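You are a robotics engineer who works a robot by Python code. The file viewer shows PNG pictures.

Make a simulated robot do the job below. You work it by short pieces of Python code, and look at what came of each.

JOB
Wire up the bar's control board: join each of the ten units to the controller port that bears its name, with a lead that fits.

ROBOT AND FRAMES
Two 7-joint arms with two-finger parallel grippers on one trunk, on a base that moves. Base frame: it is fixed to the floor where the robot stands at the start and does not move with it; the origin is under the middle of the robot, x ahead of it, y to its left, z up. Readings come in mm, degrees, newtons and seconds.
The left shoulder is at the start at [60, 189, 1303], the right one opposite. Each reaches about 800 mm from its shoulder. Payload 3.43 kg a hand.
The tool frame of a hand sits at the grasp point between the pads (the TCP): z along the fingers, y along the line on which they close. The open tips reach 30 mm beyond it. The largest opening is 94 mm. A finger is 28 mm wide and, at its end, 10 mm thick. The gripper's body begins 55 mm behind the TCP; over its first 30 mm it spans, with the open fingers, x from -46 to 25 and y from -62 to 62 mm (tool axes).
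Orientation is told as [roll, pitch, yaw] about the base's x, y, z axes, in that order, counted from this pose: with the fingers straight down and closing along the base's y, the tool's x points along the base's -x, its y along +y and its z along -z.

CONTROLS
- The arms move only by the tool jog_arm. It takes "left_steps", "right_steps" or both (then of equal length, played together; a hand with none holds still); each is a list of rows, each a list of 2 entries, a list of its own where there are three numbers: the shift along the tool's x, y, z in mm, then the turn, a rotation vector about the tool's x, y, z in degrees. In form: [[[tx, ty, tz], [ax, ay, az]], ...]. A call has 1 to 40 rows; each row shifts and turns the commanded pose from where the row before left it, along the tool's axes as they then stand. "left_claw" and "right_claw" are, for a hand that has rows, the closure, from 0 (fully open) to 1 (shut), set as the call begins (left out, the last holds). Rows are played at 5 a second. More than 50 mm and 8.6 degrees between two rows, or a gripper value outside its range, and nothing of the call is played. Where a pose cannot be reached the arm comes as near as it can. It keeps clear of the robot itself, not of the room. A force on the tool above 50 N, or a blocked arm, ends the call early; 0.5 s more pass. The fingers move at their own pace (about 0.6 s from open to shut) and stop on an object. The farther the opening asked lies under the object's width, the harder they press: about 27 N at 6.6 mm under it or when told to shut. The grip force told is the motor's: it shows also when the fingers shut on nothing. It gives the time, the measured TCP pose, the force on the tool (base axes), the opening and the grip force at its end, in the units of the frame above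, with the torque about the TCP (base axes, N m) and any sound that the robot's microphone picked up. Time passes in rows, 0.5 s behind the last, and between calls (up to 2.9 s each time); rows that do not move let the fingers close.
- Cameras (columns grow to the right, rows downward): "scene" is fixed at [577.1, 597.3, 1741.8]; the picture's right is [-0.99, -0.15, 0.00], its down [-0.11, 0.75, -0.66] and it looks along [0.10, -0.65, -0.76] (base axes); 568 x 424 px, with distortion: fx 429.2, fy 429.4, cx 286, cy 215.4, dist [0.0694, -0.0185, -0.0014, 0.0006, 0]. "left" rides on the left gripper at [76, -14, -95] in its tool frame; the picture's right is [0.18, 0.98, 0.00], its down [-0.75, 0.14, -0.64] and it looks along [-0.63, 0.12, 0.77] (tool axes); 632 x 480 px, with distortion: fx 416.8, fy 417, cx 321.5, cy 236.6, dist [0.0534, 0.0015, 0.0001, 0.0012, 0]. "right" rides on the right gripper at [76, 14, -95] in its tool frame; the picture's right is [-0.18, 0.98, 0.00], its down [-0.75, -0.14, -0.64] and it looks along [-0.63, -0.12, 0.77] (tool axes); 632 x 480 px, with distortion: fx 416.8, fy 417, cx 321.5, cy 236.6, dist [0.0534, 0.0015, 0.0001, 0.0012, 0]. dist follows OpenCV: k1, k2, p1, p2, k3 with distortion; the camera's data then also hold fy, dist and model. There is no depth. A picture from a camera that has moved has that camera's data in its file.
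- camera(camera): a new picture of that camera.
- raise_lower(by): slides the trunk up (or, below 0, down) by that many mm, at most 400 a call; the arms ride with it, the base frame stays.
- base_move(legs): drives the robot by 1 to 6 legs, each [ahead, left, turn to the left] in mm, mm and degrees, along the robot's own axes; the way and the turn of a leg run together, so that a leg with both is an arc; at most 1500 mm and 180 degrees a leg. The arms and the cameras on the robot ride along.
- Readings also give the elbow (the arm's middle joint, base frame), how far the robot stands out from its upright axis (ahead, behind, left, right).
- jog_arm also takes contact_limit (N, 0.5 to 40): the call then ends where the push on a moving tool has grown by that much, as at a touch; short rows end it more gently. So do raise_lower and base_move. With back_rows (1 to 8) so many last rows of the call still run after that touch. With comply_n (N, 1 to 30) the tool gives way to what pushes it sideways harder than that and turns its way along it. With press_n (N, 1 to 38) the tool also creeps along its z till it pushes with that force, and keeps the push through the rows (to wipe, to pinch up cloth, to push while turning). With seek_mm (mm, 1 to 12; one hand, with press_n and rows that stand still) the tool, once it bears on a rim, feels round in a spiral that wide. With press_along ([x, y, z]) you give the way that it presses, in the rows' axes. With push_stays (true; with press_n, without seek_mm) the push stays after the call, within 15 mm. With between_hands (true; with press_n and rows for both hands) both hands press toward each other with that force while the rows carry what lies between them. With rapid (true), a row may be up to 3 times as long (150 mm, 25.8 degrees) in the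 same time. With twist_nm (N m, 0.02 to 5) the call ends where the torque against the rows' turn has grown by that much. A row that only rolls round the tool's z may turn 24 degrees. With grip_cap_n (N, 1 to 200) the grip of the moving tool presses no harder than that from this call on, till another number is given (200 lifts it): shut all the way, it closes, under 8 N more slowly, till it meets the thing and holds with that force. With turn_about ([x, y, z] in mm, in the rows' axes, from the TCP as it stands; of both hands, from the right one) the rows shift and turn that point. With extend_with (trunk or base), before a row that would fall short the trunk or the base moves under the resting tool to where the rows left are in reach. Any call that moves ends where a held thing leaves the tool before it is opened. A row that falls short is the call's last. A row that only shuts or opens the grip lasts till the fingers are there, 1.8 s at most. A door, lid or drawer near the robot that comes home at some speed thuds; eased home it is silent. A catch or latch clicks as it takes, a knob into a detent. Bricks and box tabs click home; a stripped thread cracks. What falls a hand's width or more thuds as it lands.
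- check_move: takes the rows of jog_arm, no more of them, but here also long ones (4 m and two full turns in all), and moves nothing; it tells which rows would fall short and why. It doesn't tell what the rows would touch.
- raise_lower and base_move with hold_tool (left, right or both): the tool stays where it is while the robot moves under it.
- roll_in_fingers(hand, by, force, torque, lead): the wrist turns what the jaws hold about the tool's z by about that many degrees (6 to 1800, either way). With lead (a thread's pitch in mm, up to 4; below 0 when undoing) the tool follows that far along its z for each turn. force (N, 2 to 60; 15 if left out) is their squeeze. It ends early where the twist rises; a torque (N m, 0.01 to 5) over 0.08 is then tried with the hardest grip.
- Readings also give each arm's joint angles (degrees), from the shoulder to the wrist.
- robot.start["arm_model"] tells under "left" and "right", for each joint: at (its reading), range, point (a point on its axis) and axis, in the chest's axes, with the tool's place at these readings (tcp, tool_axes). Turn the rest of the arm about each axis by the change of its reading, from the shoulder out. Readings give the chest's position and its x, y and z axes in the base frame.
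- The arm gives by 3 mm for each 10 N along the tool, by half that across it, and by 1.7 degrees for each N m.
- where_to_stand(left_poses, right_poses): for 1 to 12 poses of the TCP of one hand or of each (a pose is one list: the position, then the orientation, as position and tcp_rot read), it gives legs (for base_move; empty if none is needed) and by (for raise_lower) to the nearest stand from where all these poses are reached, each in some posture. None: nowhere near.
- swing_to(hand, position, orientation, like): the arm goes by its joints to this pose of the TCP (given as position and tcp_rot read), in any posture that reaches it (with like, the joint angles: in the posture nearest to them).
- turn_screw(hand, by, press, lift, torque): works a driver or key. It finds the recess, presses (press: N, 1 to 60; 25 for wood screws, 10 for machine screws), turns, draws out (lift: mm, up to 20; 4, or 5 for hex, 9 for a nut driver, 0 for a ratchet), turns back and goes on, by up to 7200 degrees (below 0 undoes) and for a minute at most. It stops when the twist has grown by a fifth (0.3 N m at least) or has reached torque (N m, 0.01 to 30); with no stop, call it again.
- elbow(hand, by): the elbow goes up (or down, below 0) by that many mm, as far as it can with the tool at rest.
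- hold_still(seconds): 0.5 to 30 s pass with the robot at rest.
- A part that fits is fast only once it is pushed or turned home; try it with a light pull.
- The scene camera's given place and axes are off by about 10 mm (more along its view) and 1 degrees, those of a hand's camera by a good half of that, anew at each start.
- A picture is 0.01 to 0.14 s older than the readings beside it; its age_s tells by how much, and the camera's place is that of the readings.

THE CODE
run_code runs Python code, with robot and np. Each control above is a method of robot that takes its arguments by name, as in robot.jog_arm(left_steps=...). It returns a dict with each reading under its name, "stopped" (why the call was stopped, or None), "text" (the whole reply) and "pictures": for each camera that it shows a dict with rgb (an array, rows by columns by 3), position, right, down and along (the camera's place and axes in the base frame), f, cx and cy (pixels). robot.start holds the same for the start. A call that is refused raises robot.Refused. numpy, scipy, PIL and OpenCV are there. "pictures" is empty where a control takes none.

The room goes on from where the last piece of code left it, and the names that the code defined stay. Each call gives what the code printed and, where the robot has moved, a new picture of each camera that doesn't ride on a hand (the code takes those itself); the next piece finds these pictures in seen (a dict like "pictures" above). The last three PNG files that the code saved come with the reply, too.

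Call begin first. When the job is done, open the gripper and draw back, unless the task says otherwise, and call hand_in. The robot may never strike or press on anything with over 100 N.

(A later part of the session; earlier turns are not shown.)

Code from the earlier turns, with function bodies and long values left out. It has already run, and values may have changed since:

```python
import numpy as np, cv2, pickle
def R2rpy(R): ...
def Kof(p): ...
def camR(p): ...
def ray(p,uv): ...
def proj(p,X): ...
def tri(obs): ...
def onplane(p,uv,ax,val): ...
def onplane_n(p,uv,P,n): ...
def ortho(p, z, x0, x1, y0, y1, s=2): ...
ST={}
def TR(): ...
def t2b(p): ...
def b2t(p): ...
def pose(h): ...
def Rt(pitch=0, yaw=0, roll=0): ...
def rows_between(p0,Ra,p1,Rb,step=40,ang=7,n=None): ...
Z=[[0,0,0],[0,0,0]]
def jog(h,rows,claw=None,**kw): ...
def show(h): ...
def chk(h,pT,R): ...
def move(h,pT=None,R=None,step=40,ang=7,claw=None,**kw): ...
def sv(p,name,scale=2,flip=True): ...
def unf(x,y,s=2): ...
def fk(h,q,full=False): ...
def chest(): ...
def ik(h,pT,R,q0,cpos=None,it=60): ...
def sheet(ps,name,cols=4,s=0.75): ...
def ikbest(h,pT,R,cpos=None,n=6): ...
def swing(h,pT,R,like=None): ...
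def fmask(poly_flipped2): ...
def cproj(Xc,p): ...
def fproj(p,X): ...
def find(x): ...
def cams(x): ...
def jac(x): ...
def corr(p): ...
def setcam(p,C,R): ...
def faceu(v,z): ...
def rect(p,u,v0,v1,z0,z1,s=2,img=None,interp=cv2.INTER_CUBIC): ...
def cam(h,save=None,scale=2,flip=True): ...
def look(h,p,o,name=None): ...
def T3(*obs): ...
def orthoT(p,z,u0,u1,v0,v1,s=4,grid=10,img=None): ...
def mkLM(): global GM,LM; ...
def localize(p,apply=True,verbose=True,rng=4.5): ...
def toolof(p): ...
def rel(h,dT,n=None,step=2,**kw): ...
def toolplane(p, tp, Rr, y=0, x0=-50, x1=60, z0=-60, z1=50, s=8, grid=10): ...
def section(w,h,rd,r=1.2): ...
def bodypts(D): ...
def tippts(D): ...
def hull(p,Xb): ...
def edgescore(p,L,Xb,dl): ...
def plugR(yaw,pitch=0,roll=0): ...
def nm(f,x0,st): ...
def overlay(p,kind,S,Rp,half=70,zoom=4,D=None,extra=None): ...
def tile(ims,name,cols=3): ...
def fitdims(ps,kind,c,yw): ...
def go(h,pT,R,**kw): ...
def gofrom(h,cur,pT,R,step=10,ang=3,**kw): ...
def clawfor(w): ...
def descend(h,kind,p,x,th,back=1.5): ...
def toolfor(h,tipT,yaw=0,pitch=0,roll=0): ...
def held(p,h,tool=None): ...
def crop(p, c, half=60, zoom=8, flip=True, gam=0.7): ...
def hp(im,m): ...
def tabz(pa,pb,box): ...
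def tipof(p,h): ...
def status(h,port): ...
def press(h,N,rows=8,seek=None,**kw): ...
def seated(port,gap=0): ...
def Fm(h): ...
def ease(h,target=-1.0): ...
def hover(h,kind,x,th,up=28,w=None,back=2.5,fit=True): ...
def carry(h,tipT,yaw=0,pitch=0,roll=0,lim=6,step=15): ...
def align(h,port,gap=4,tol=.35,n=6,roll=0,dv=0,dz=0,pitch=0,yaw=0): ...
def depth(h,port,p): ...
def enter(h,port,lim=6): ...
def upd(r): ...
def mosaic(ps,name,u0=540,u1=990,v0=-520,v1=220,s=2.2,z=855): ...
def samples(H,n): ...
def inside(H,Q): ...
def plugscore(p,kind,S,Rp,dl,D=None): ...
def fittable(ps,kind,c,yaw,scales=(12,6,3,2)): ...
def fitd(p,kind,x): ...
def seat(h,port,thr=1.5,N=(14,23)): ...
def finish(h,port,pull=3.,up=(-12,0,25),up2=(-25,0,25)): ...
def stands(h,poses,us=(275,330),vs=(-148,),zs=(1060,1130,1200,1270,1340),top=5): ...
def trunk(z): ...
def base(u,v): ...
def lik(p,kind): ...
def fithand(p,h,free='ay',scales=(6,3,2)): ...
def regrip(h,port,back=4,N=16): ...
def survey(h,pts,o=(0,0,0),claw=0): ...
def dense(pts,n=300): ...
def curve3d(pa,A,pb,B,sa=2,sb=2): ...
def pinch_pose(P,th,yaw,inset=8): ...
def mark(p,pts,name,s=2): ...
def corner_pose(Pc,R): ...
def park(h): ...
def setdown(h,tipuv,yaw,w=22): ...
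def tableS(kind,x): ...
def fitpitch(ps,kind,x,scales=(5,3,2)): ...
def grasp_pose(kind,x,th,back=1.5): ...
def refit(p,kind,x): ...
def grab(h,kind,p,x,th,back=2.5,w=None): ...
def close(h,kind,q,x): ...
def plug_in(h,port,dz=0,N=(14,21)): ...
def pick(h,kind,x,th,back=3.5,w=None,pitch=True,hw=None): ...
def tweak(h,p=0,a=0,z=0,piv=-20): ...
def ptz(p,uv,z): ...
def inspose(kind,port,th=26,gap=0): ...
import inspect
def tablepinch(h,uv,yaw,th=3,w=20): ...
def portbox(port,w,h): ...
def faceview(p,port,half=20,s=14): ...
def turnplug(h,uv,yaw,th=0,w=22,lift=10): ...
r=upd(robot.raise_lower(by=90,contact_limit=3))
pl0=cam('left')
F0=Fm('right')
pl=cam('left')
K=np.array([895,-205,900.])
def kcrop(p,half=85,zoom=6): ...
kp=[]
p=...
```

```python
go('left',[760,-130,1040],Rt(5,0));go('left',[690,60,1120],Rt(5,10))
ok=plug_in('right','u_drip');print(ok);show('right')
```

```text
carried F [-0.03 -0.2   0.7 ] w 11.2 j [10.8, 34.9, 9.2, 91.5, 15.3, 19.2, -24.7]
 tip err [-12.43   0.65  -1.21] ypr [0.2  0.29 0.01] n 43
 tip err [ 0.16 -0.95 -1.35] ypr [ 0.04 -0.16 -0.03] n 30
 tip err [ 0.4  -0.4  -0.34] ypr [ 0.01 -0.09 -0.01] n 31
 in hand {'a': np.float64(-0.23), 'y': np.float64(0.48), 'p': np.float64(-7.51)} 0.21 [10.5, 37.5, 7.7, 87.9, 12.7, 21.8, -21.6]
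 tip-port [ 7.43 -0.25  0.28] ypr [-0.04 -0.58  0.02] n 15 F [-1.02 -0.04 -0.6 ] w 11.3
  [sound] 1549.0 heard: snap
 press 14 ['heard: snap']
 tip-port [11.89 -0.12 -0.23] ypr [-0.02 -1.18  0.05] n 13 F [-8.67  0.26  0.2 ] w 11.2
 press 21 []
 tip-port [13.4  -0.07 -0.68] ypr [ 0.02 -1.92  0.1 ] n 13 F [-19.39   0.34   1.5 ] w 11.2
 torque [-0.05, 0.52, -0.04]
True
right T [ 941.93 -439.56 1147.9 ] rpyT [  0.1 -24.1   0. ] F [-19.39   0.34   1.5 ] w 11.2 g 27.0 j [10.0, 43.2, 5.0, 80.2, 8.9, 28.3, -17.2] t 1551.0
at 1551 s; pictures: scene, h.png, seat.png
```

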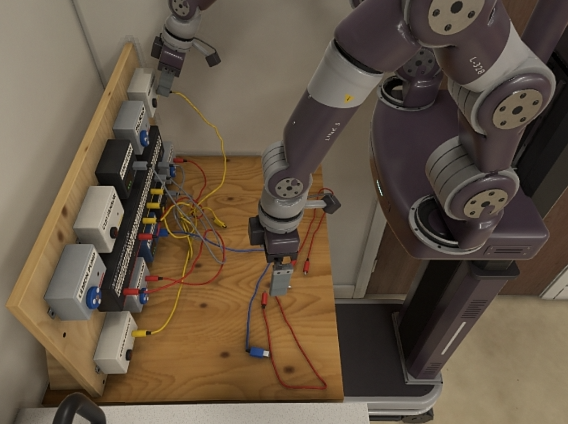

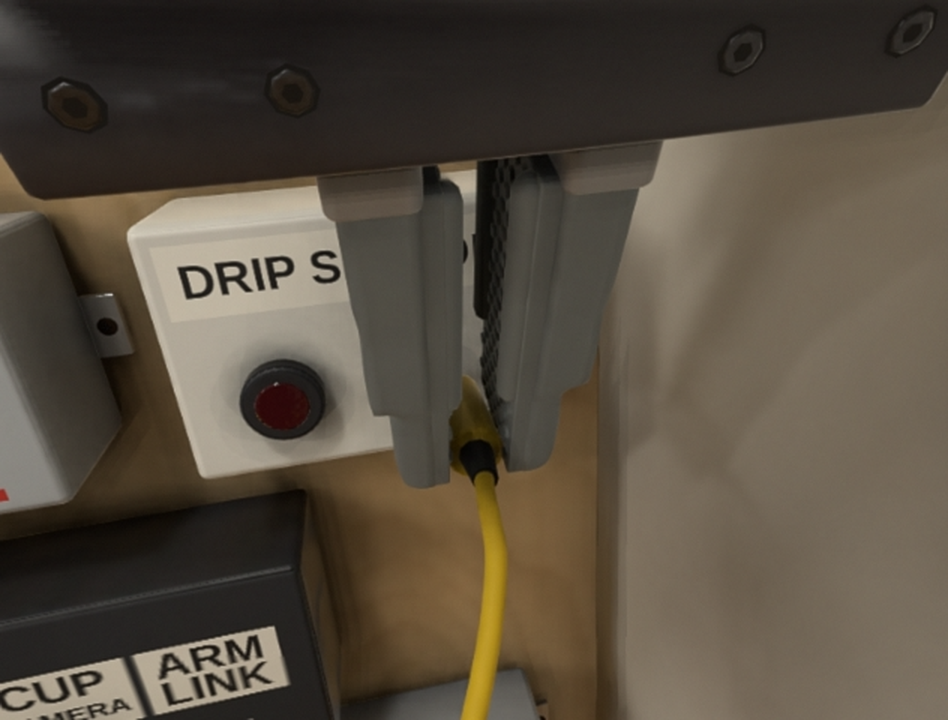

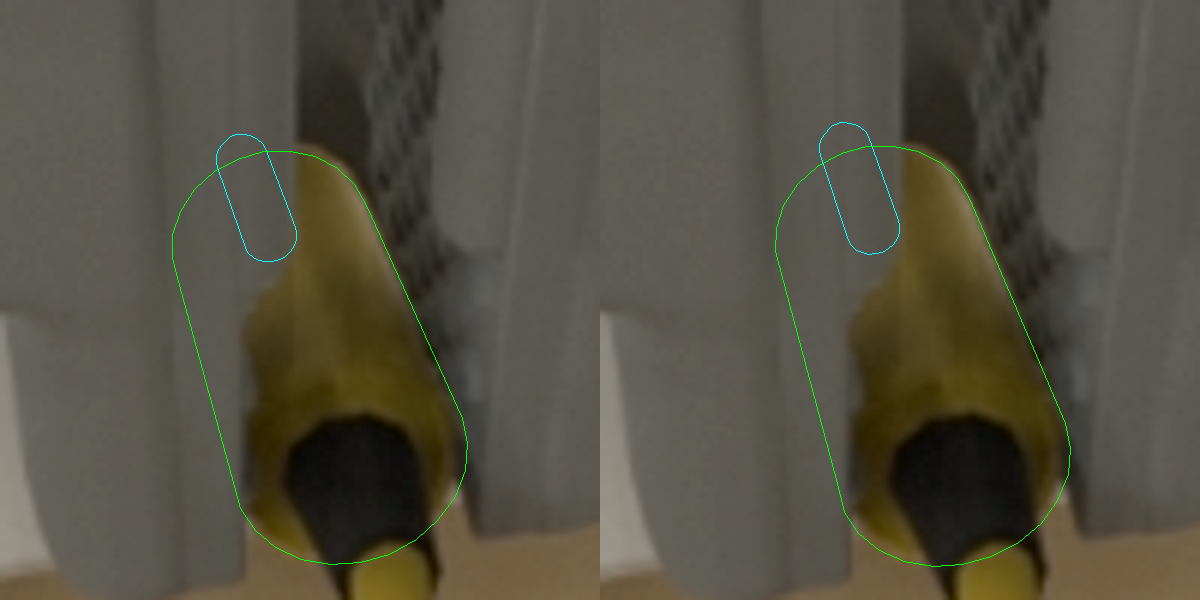

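```python
p=finish('right','u_drip')
go('right',[800,-410,1210],Rt(15));go('right',[690,-385,1180],Rt(5));show('right')
```

```text
tip-port [13.68  0.01 -0.32] ypr [ 0.01 -0.84  0.13] n 10 F [-0.75 -0.29 -2.2 ] w 11.2
 tip-port [13.68  0.01  0.06] ypr [-0.03 -0.47  0.07] n 8 F [ 3.85 -0.61 -2.8 ] w 11.2
 tip-port [13.63 -0.01 -0.05] ypr [-0.   -0.94  0.16] n 10 F [-9.87  0.35  1.1 ] w 11.2
right T [ 690.27 -383.71 1179.7 ] rpyT [ 0.4 -4.9  0. ] F [ 0.42 -0.57 -0.2 ] w 21.4 g 0.0 j [5.9, 4.7, 13.7, 123.9, 1.5, 32.8, -7.3] t 1566.4
at 1566 s; pictures: scene, h.png, fit.png
```

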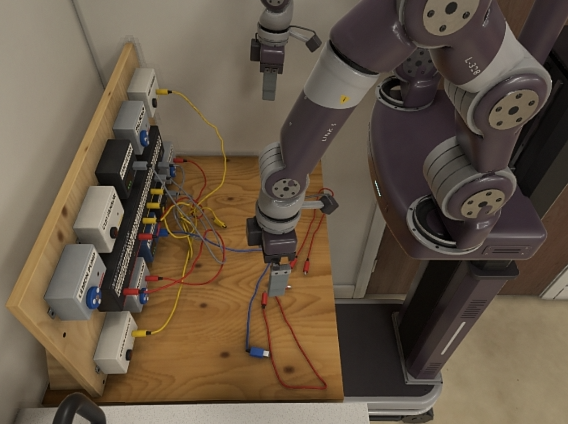

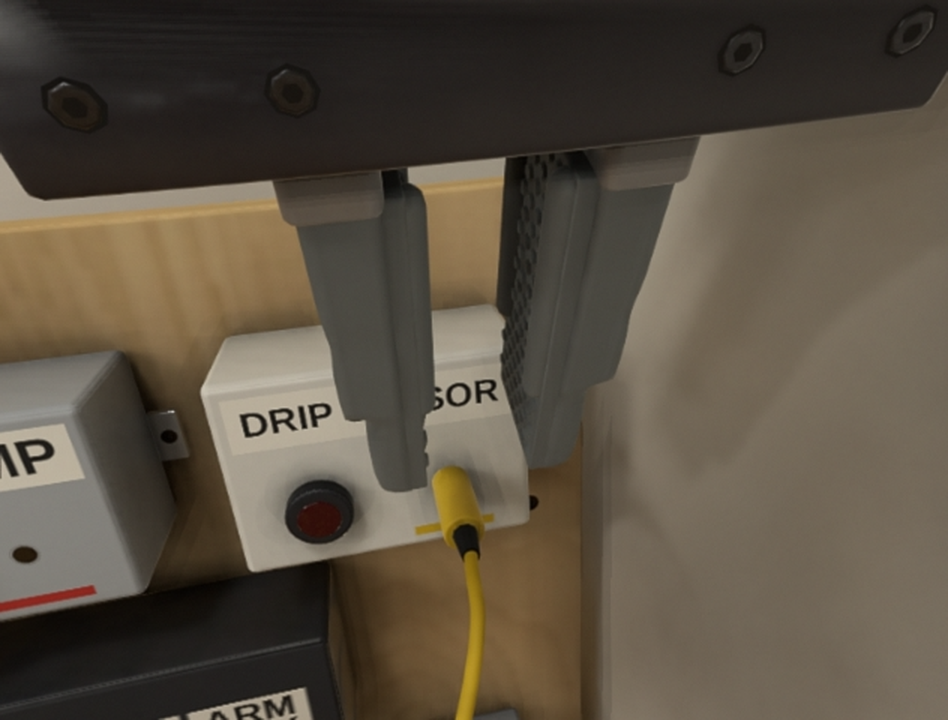

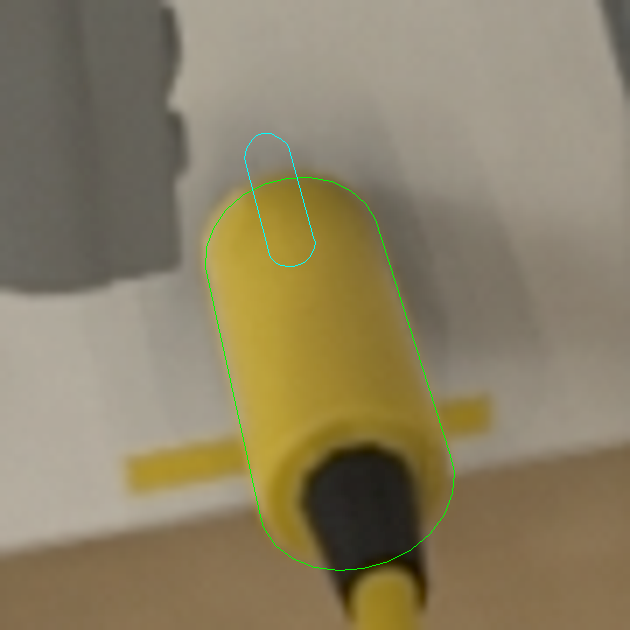

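```python
trunk(1190)
for h in ('left','right'):
    print(h);stands(h,[inspose('blue','c_arm'),inspose('blue','c_arm',gap=40)],us=(327,),vs=(-164,),zs=(1100,1160,1230,1290))
go('left',[680,90,1020],Rt(0,10),claw=0);jog('left',[Z]);p=cam('left');sv(p,'h.png',1.5)
x,s=fittable([p],'blue',(716,118),170);print(x,s);Bb=x;overlay(p,'blue',*tableS('blue',x),half=60).save('fit.png')
print(ik('left',[716,118,880],Rt(0,170),[10,30,0,110,0,30,150],None))
```

```text
left
right
25 (327, -164, 1160) [-0. 30. 29. 70.  0. 25. -0.] [-0. 10. 59. 58.  0. 27. -0.]
23 (327, -164, 1100) [-0. 30. 17. 75.  0. 32. -0.] [-0. 21. 21. 85.  0. 27. -0.]
19 (327, -164, 1230) [-0. 28. 56. 46.  0. 24. -0.] [-0. 18. 62. 55.  0. 19. -0.]
13 (327, -164, 1290) [-0. 37. 57. 42.  0. 19. -0.] [-0. 27. 64. 50.  0. 13. -1.]
[717.88 116.3  169.  ] 0.6746727228164673
(array([ 16.3 ,  47.87,  12.22, 112.24,  -0.12,   7.64, 154.08]), np.float64(0.0005745554338519585))
at 1570 s; pictures: scene, h.png, fit.png
```

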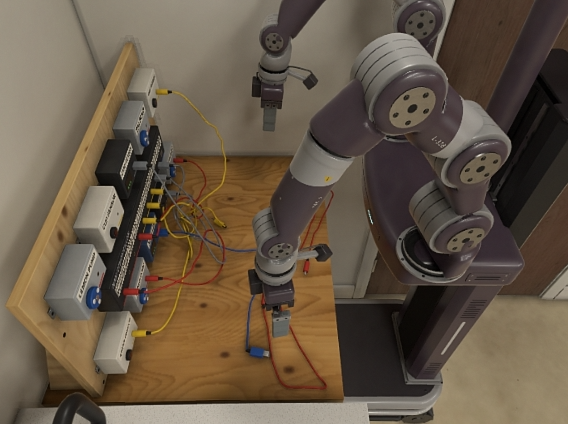

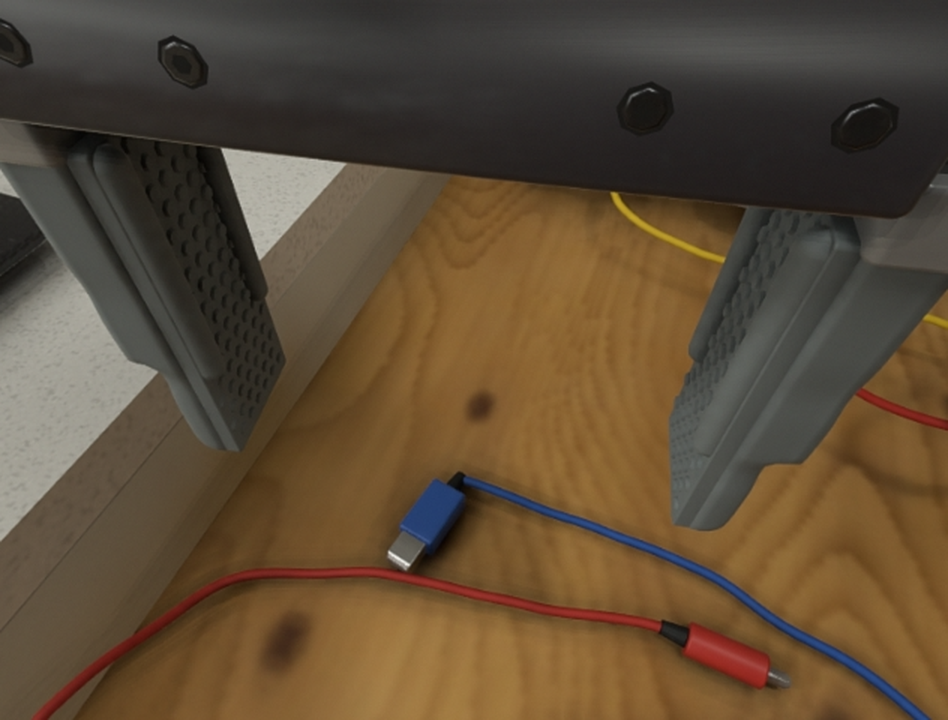

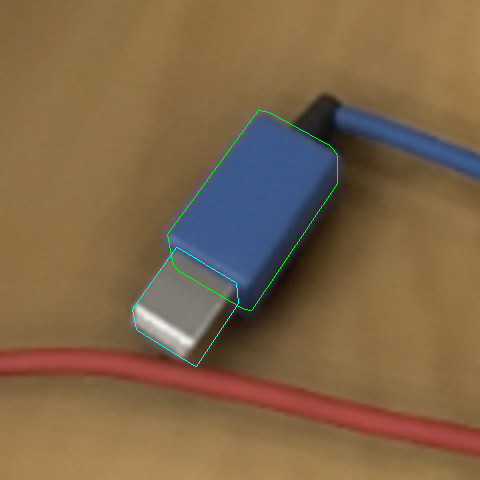

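```python
for xx in ([750,80,50],[750,60,40],[750,80,70]):
    g,R=grasp_pose('blue',np.array(xx),26,3.5);stands('right',[(g,R),(g+[0,0,60],R)],us=(327,),vs=(-164,),zs=(1100,1160,1190))
go('left',[710,100,1000],Rt(0,85));go('left',[716,112,980],Rt(0,169),claw=clawfor(26));show('left')
ax=np.array([np.cos(np.radians(Bb[2])),np.sin(np.radians(Bb[2]))])
q=tablepinch('left',Bb[:2]+1*ax,Bb[2],0,25)
```

```text
23 (327, -164, 1100) [-50.  28.  58.  46.   0.  23.  -0.] [-50.  21.  55.  49.   0.  29.  -0.]
17 (327, -164, 1160) [-50.  37.  58.  42.   0.  17.  -0.] [-50.  28.  58.  46.   0.  23.  -0.]
15 (327, -164, 1190) [-50.  42.  57.  40.   0.  15.  -0.] [-50.  32.  58.  44.   0.  20.  -0.]
22 (327, -164, 1100) [-51.  24.  61.  48. -12.  22.  21.] [-51.  17.  58.  51. -10.  28.  18.]
17 (327, -164, 1160) [-51.  33.  62.  43. -16.  17.  25.] [-51.  24.  61.  48. -12.  22.  21.]
15 (327, -164, 1190) [-51.  38.  63.  39. -18.  15.  27.] [-51.  28.  62.  46. -14.  19.  23.]
26 (327, -164, 1100) [-46.  29.  60.  40.  22.  29. -42.] [-46.  31.  33.  66.  23.  28. -43.]
25 (327, -164, 1160) [-46.  37.  62.  33.  25.  25. -45.] [-46.  29.  60.  40.  22.  29. -42.]
24 (327, -164, 1190) [-46.  43.  63.  29.  27.  24. -47.] [-46.  33.  61.  37.  24.  27. -44.]
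left T [714.29 111.23 979.3 ] rpyT [ -0.1  -0.1 168.4] F [-0.26 -0.36  0.7 ] w 25.9 g 0.1 j [15.1, 22.4, 25.3, 109.5, -0.1, 22.7, 153.7] t 1575.4
touch True [717.15 116.47 879.59] [717.41 119.14 879.8 ] [16.1, 37.5, 30.9, 100.6, -0.3, 10.9, 153.6]
at 1583 s; pictures: scene, a.png, h.png
```

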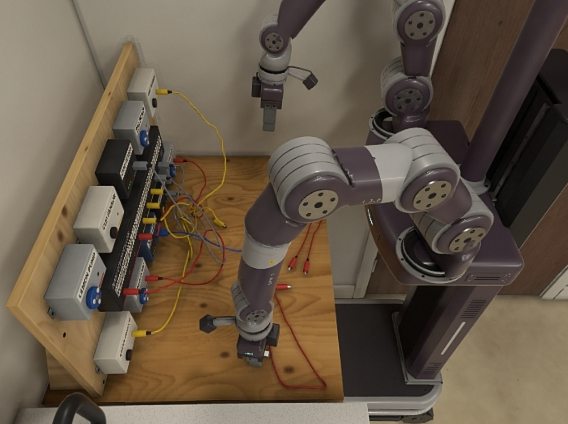

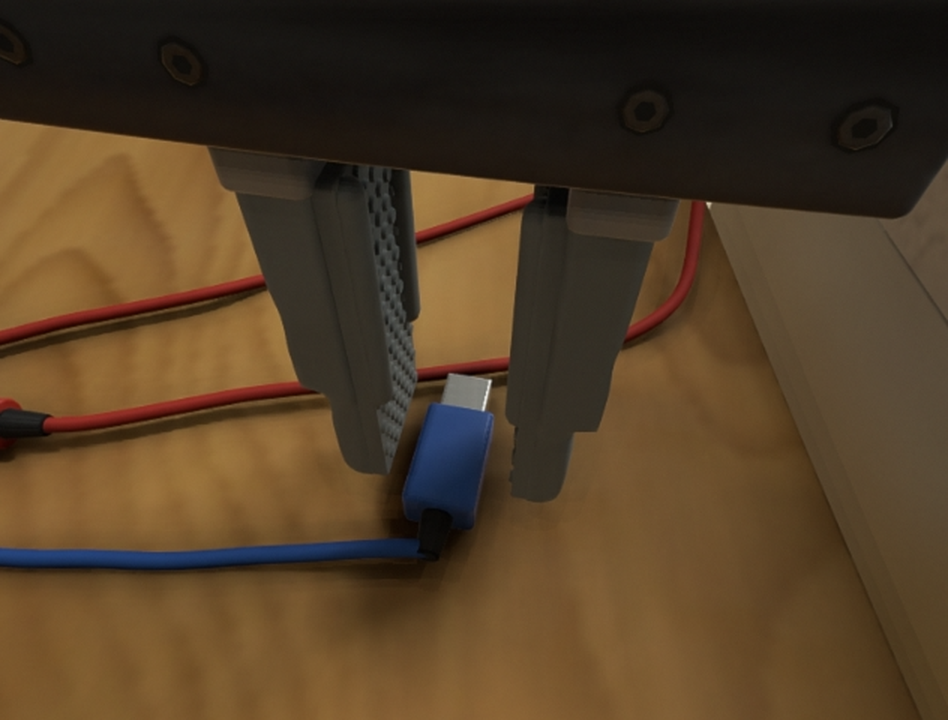

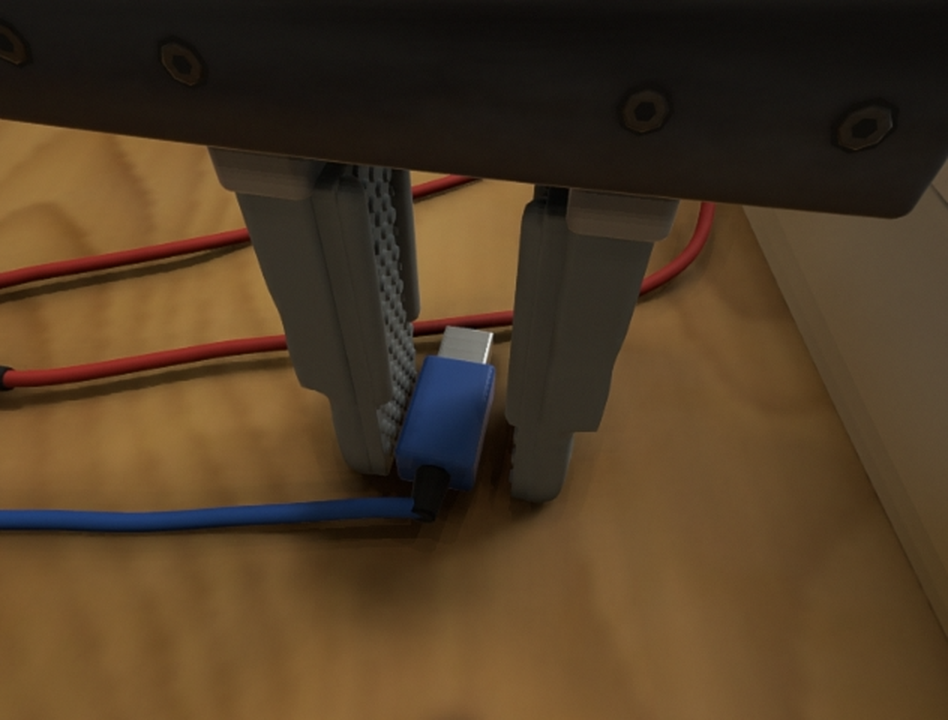

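```python
turnplug('left',(765,90),68,w=25)
go('left',[735,70,990],Rt(5,30),claw=clawfor(50));jog('left',[Z]);p=cam('left');sv(p,'h.png',1.5)
x,s=fittable([p],'blue',(765,92),68);print(x,s);Bb=x;overlay(p,'blue',*tableS('blue',x),half=60).save('fit.png')
g,R=grasp_pose('blue',Bb,26,3.5);stands('right',[(g,R),(g+[0,0,60],R)],us=(327,),vs=(-164,),zs=(1060,1100,1160,1190))
```

```text
w 15.8
STOPPED: stopped in row 13 (left hand): the force on the tool changed by as much as was asked; the commanded pose now lies on the row's line, as far along as the tool got
[763.78  90.32  70.05] 0.7242656748287701
25 (327, -164, 1100) [-45.  40.  35.  58.  26.  25. -46.] [-45.  39.  22.  68.  23.  29. -43.]
25 (327, -164, 1160) [-45.  42.  57.  31.  23.  28. -44.] [-45.  40.  35.  58.  26.  25. -46.]
25 (327, -164, 1190) [-45.  48.  57.  27.  25.  26. -45.] [-45.  38.  57.  34.  22.  29. -42.]
22 (327, -164, 1060) [-45.  40.  24.  68.  24.  27. -45.] [-45.  36.  19.  69.  20.  33. -39.]
at 1597 s; pictures: scene, a.png, h.png, fit.png
```

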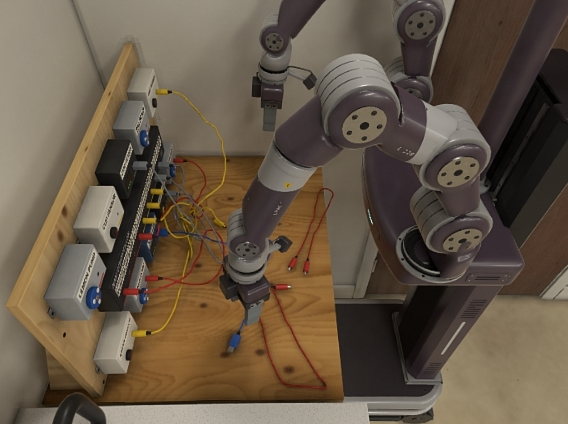

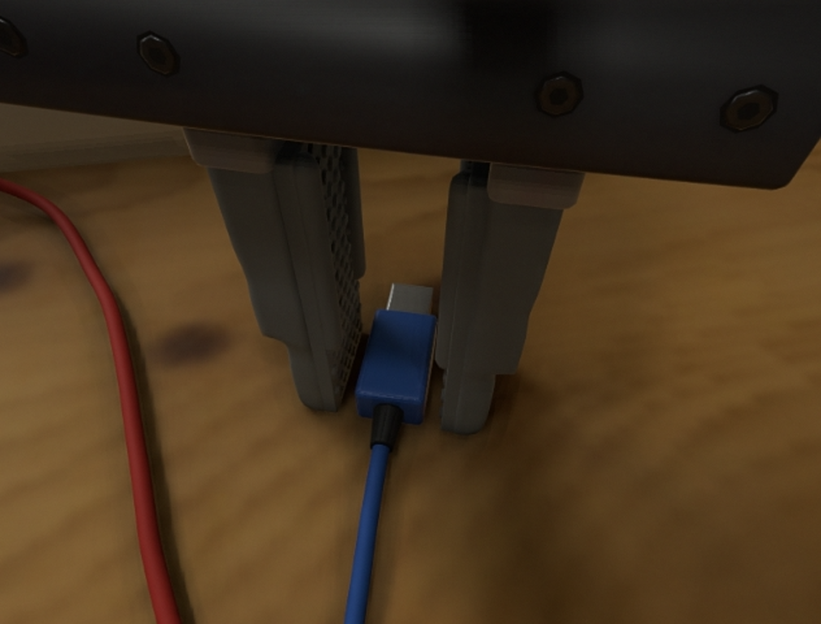

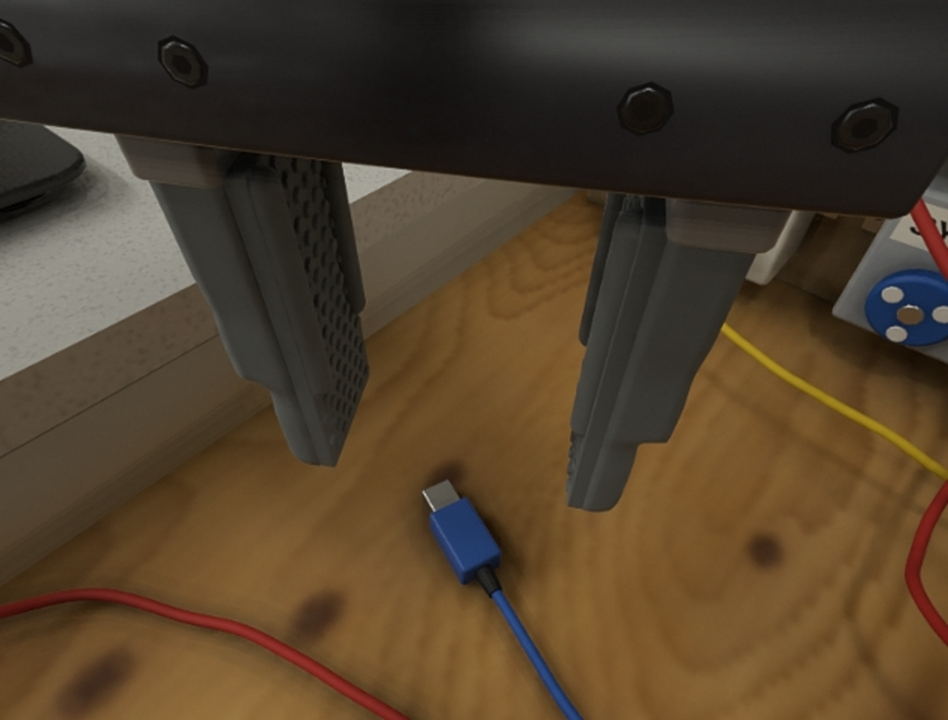

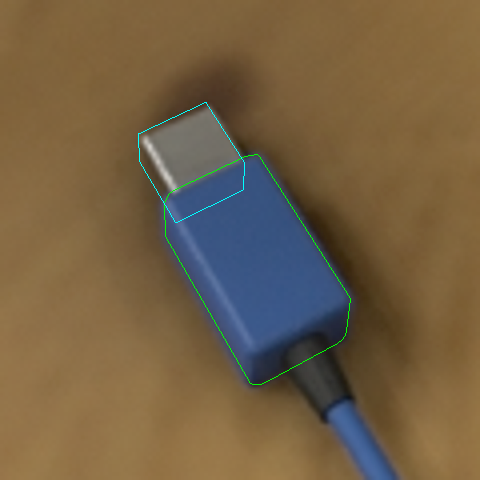

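```python
go('left',[640,190,1150],Rt(5,25));trunk(1140);show('left')
go('right',[700,-200,1030],Rt(5,25));go('right',g+[0,-20,90],Rt(20,65),claw=clawfor(30))
q3=pick('right','blue',Bb,26,hw=30)
if q3 is not None: sv(q3,'h.png',1.5)
```

```text
left T [ 639.58  189.89 1095.5 ] rpyT [ 0.2 -5.  25. ] F [-0.33 -0.15  0.  ] w 50.0 g 0.0 j [33.9, -2.9, 13.4, 119.7, 0.8, 44.8, -9.1] t 1600.1
fit [765.15  90.79  69.57] 0.74 [765.11  90.71  69.54   0.22] 0.74 [-45.1, 48.2, 17.3, 73.8, 33.0, 19.7, -54.3]
 fit2 [765.75  92.16  69.57] 0.73
 touch True [759.34  78.34 882.39] want [761.13  77.47 882.9 ] read z 883.1
 at touch [765.41  92.88  69.36] 0.62 dz 0.4 S [-14.57  -0.61  37.32] pitch fit (array([765.21,  92.55,  69.31,   0.85]), 0.62)
 width 15.9 26.8 theta 26.3 corner ahead of shoulder -3.8
 F [0.16 0.38 0.  ] 15.9 in hand ({'a': np.float64(0.7), 'y': np.float64(-0.18), 'p': np.float64(-0.63)}, 0.43)
at 1615 s; pictures: scene, fit.png, h.png
```

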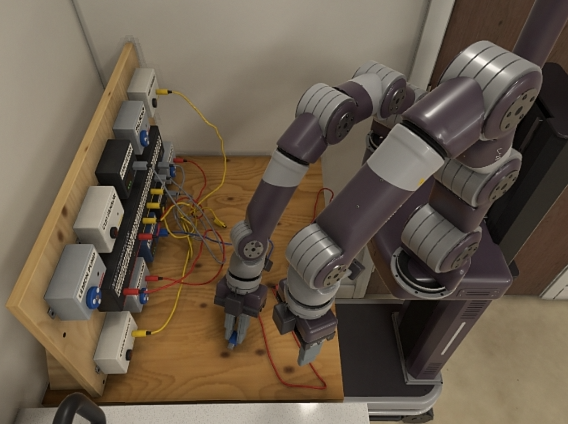

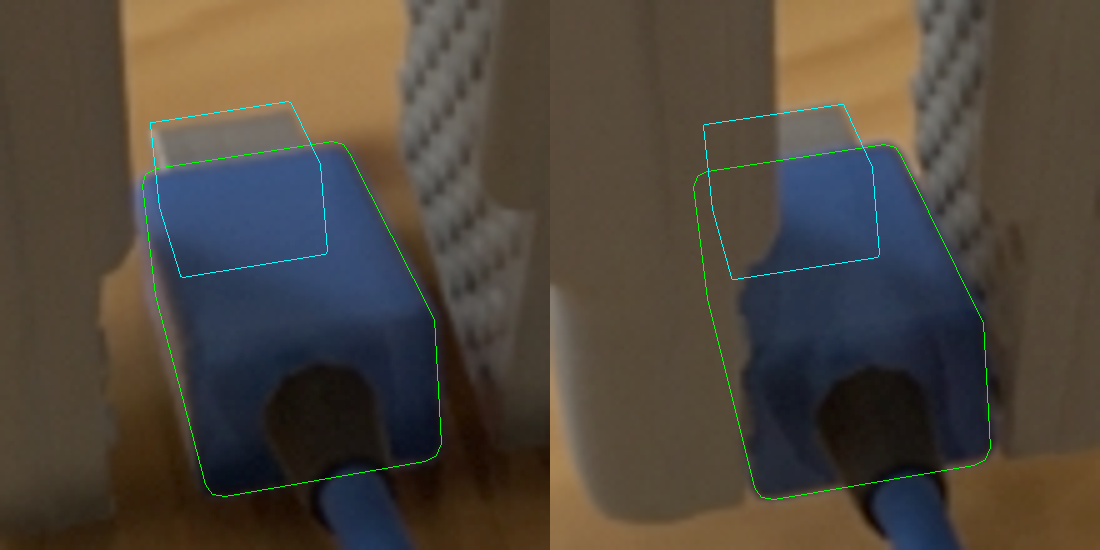

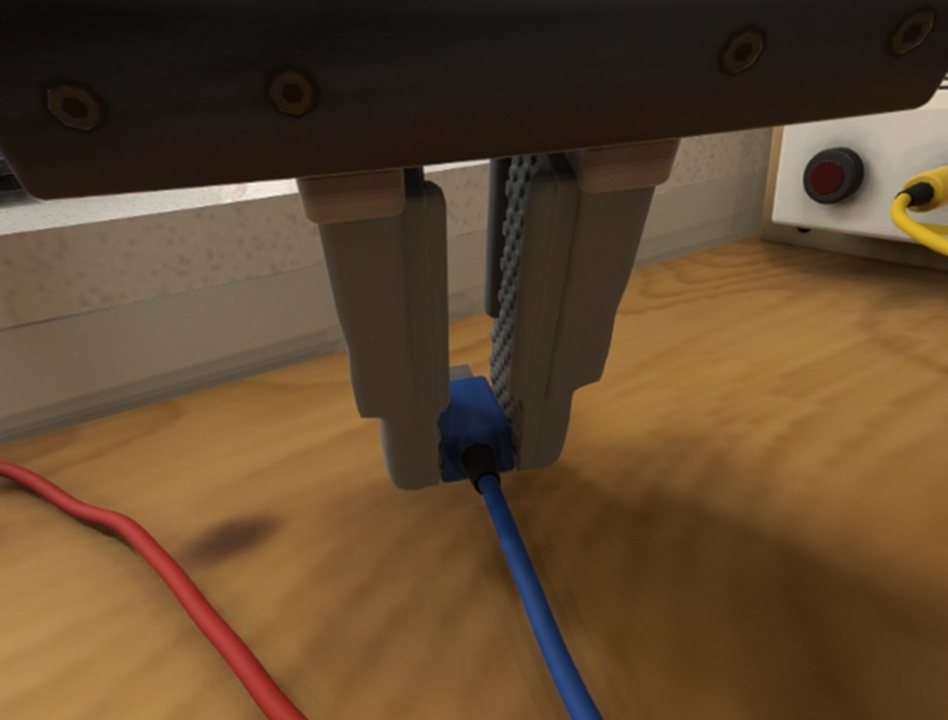

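```python
carry('right',[760,40,960],55,-6,lim=3)
carry('right',[770,-100,1040],30,-8,lim=3)
carry('right',[790,-300,1020],0,-10,lim=3)
p=cam('right');localize(p,verbose=False);sv(p,'h.png',1.5)
go('left',[700,60,1060],Rt(8,-10),claw=0);go('left',[720,-70,1030],Rt(12,-35));jog('left',[Z]);pl=cam('left');sv(pl,'a.png',2)
```

```text
carried F [ 0.23  0.17 -0.8 ] w 15.9 j [-44.4, 32.9, 13.0, 91.3, 9.0, 23.2, -18.7]
 carried F [-0.62 -0.1  -0.3 ] w 15.9 j [-34.6, 12.9, 12.3, 107.4, -3.1, 28.9, 7.1]
 carried F [-0.28  0.15  0.4 ] w 15.9 j [-9.8, 6.6, 16.1, 116.1, -5.9, 25.3, 14.2]
at 1637 s; pictures: scene, h.png, a.png
```

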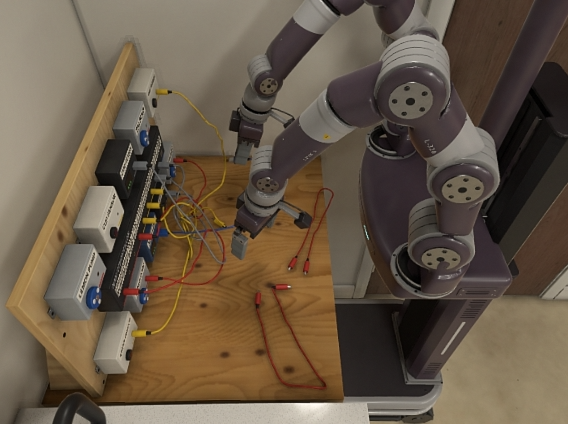

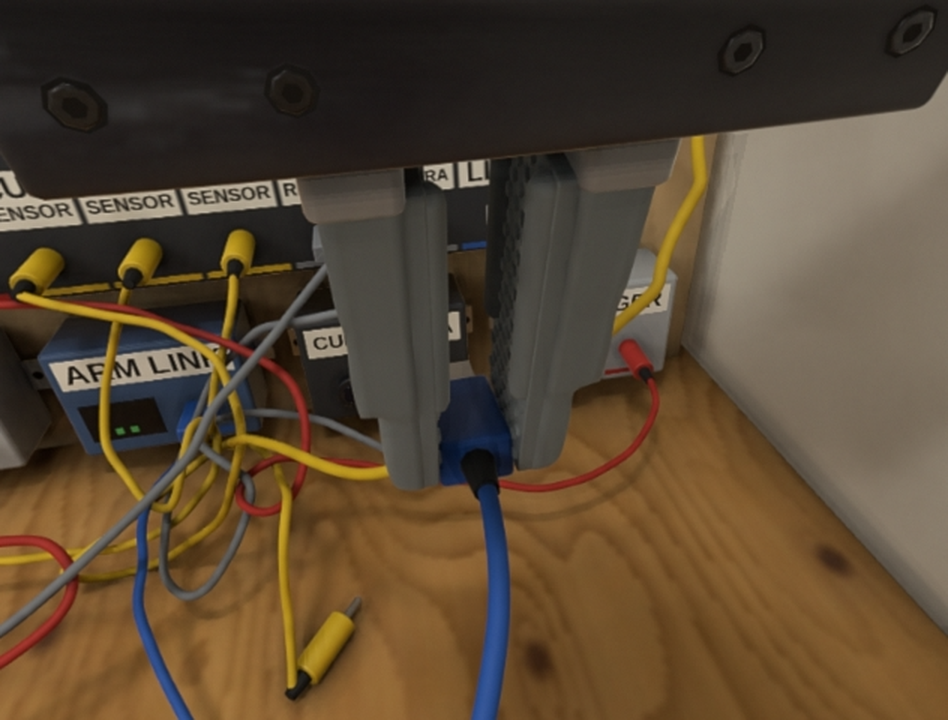

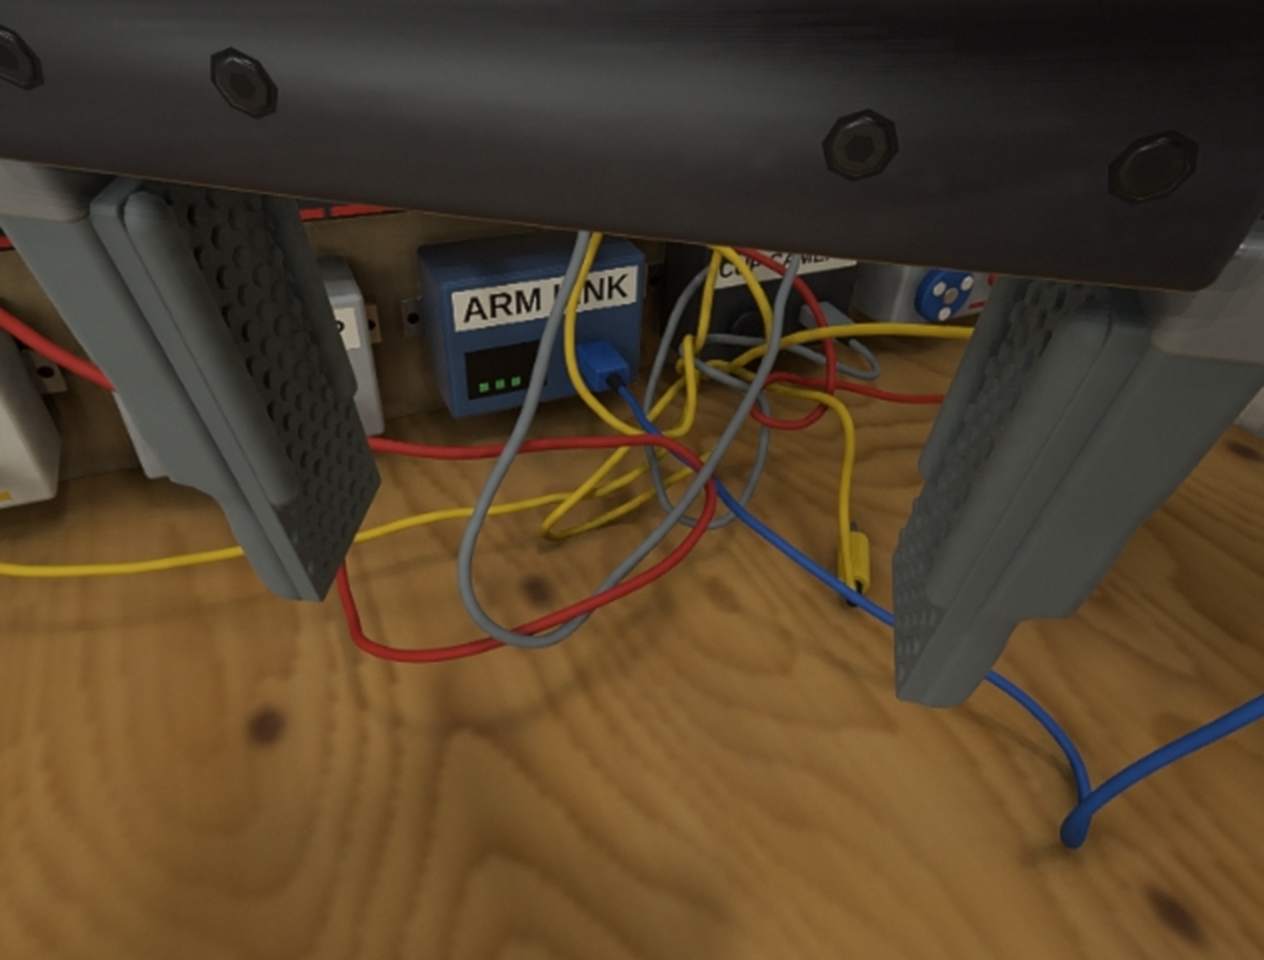

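```python
carry('right',[900,-335,1030],0,-5,lim=3)
carry('right',[945,-352,1012],0,0,lim=3,step=8)
p=cam('right');localize(p,verbose=False);sv(p,'h.png',1.5);pl=cam('left');sv(pl,'a.png',2)
```

```text
carried F [ 1.08  0.44 -0.6 ] w 15.9 j [-3.0, 20.5, 12.4, 98.0, -2.0, 27.8, 4.3]
 carried F [ 0.12 -0.53 -0.9 ] w 15.9 j [-0.5, 27.2, 13.2, 92.1, -0.6, 21.1, 0.6]
at 1646 s; pictures: scene, h.png, a.png
```

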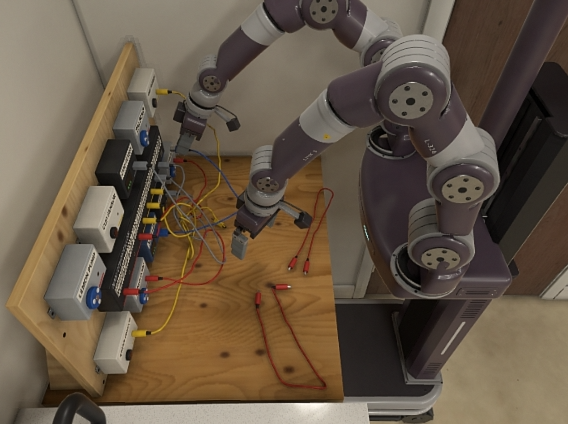

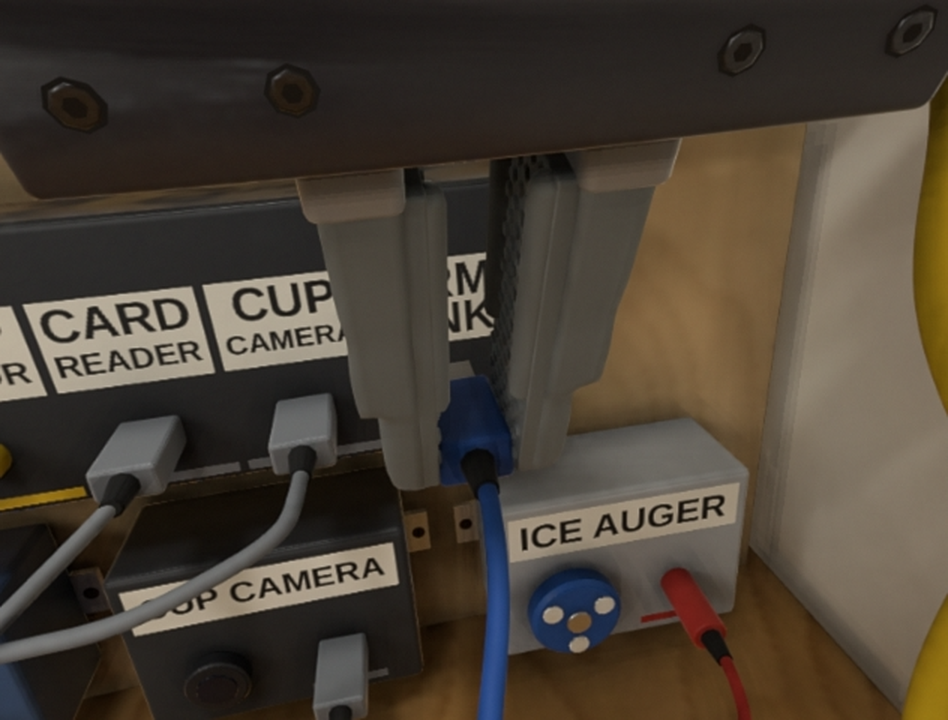

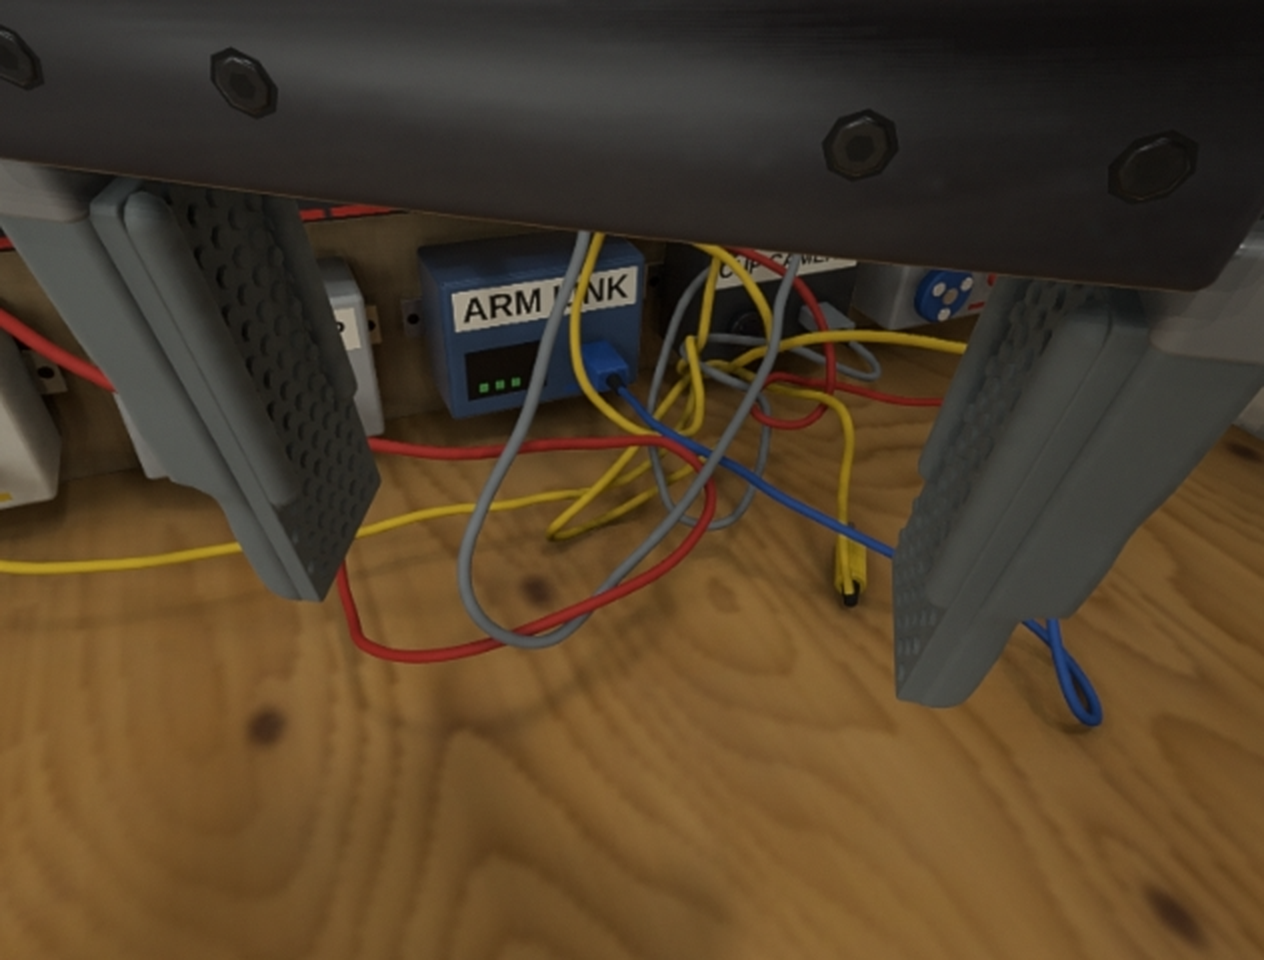

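```python
ok=plug_in('right','c_arm');print(ok);show('right')
```

```text
carried F [1.08 0.44 0.2 ] w 15.9 j [-0.4, 30.6, 13.4, 89.4, -0.6, 20.2, 0.5]
 tip err [-10.9    2.06  -1.2 ] ypr [ 0.01 -0.05 -0.17] n 65
 tip err [ 0.13 -0.83  1.22] ypr [-0.02  0.43  0.37] n 58
 tip err [-0.13 -0.43  0.47] ypr [0.02 0.39 0.36] n 61
 tip err [-0.04  0.27  0.93] ypr [0.   0.39 0.36] n 61
 tip err [0.05 0.24 0.22] ypr [0.01 0.37 0.35] n 61
 in hand {'a': np.float64(-1.55), 'y': np.float64(0.17), 'p': np.float64(5.52)} 0.41 [0.1, 32.4, 12.7, 86.9, 1.4, 21.1, -1.5]
moved in the hand
False
right T [ 925.28 -356.13 1022.2 ] rpyT [  0.5 -26.7  -0.1] F [-0.72 -0.09  0.  ] w 15.9 g 27.0 j [0.1, 32.4, 12.7, 86.9, 1.4, 21.1, -1.5] t 1649.7
at 1650 s; pictures: scene, h.png, seat.png
```

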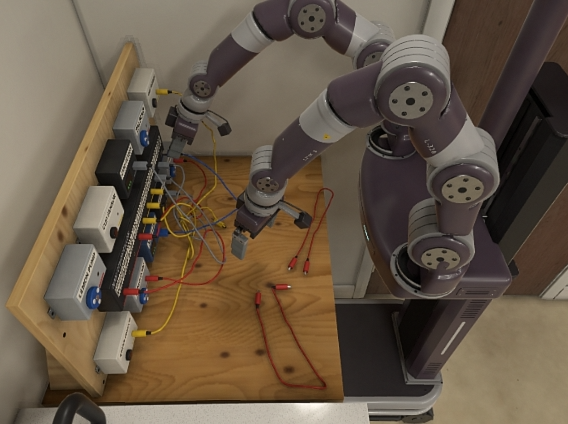

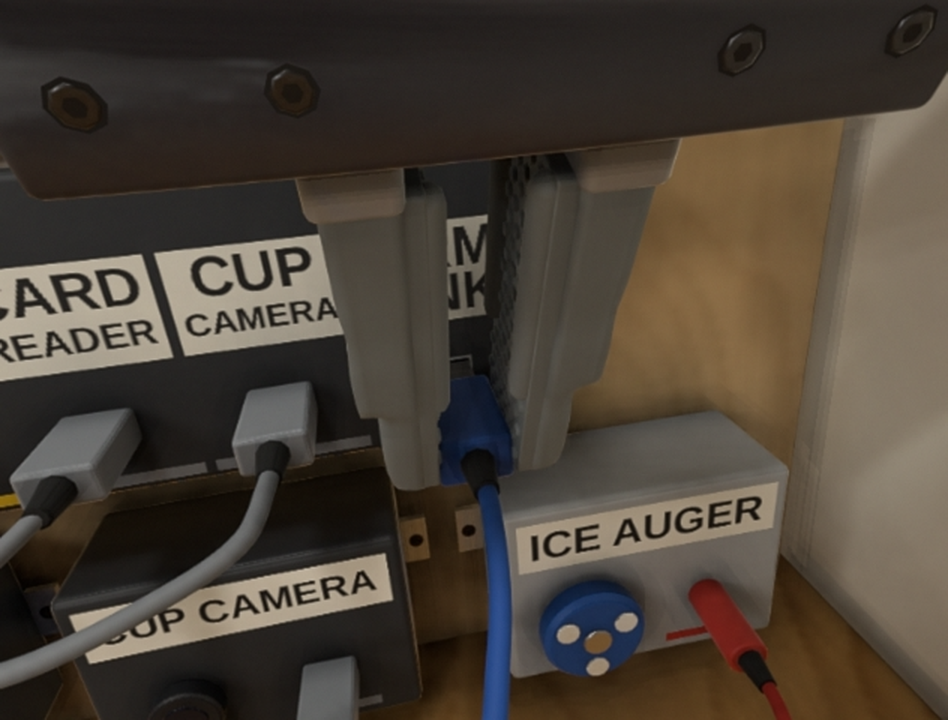

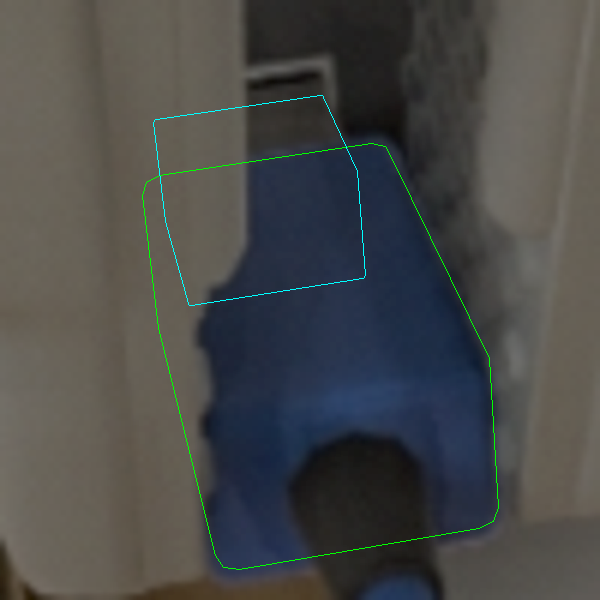

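```python
p=cam('right');localize(p,verbose=False)
tile([crop(q3,(312,278),half=50,zoom=7),crop(p,(312,278),half=50,zoom=7)],'fit.png')
print(fithand(p,'right','p')[1:],fithand(q3,'right','p')[1:]);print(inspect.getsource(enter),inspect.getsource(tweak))
```

```text
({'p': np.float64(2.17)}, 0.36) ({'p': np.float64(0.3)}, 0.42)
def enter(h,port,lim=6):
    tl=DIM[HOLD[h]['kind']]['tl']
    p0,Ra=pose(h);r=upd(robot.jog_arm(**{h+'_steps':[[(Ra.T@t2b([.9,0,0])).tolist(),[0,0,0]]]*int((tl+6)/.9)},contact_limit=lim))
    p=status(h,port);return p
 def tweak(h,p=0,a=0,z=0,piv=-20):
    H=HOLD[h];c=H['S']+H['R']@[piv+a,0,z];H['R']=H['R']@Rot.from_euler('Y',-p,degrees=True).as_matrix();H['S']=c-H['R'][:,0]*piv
at 1650 s; pictures: fit.png
```

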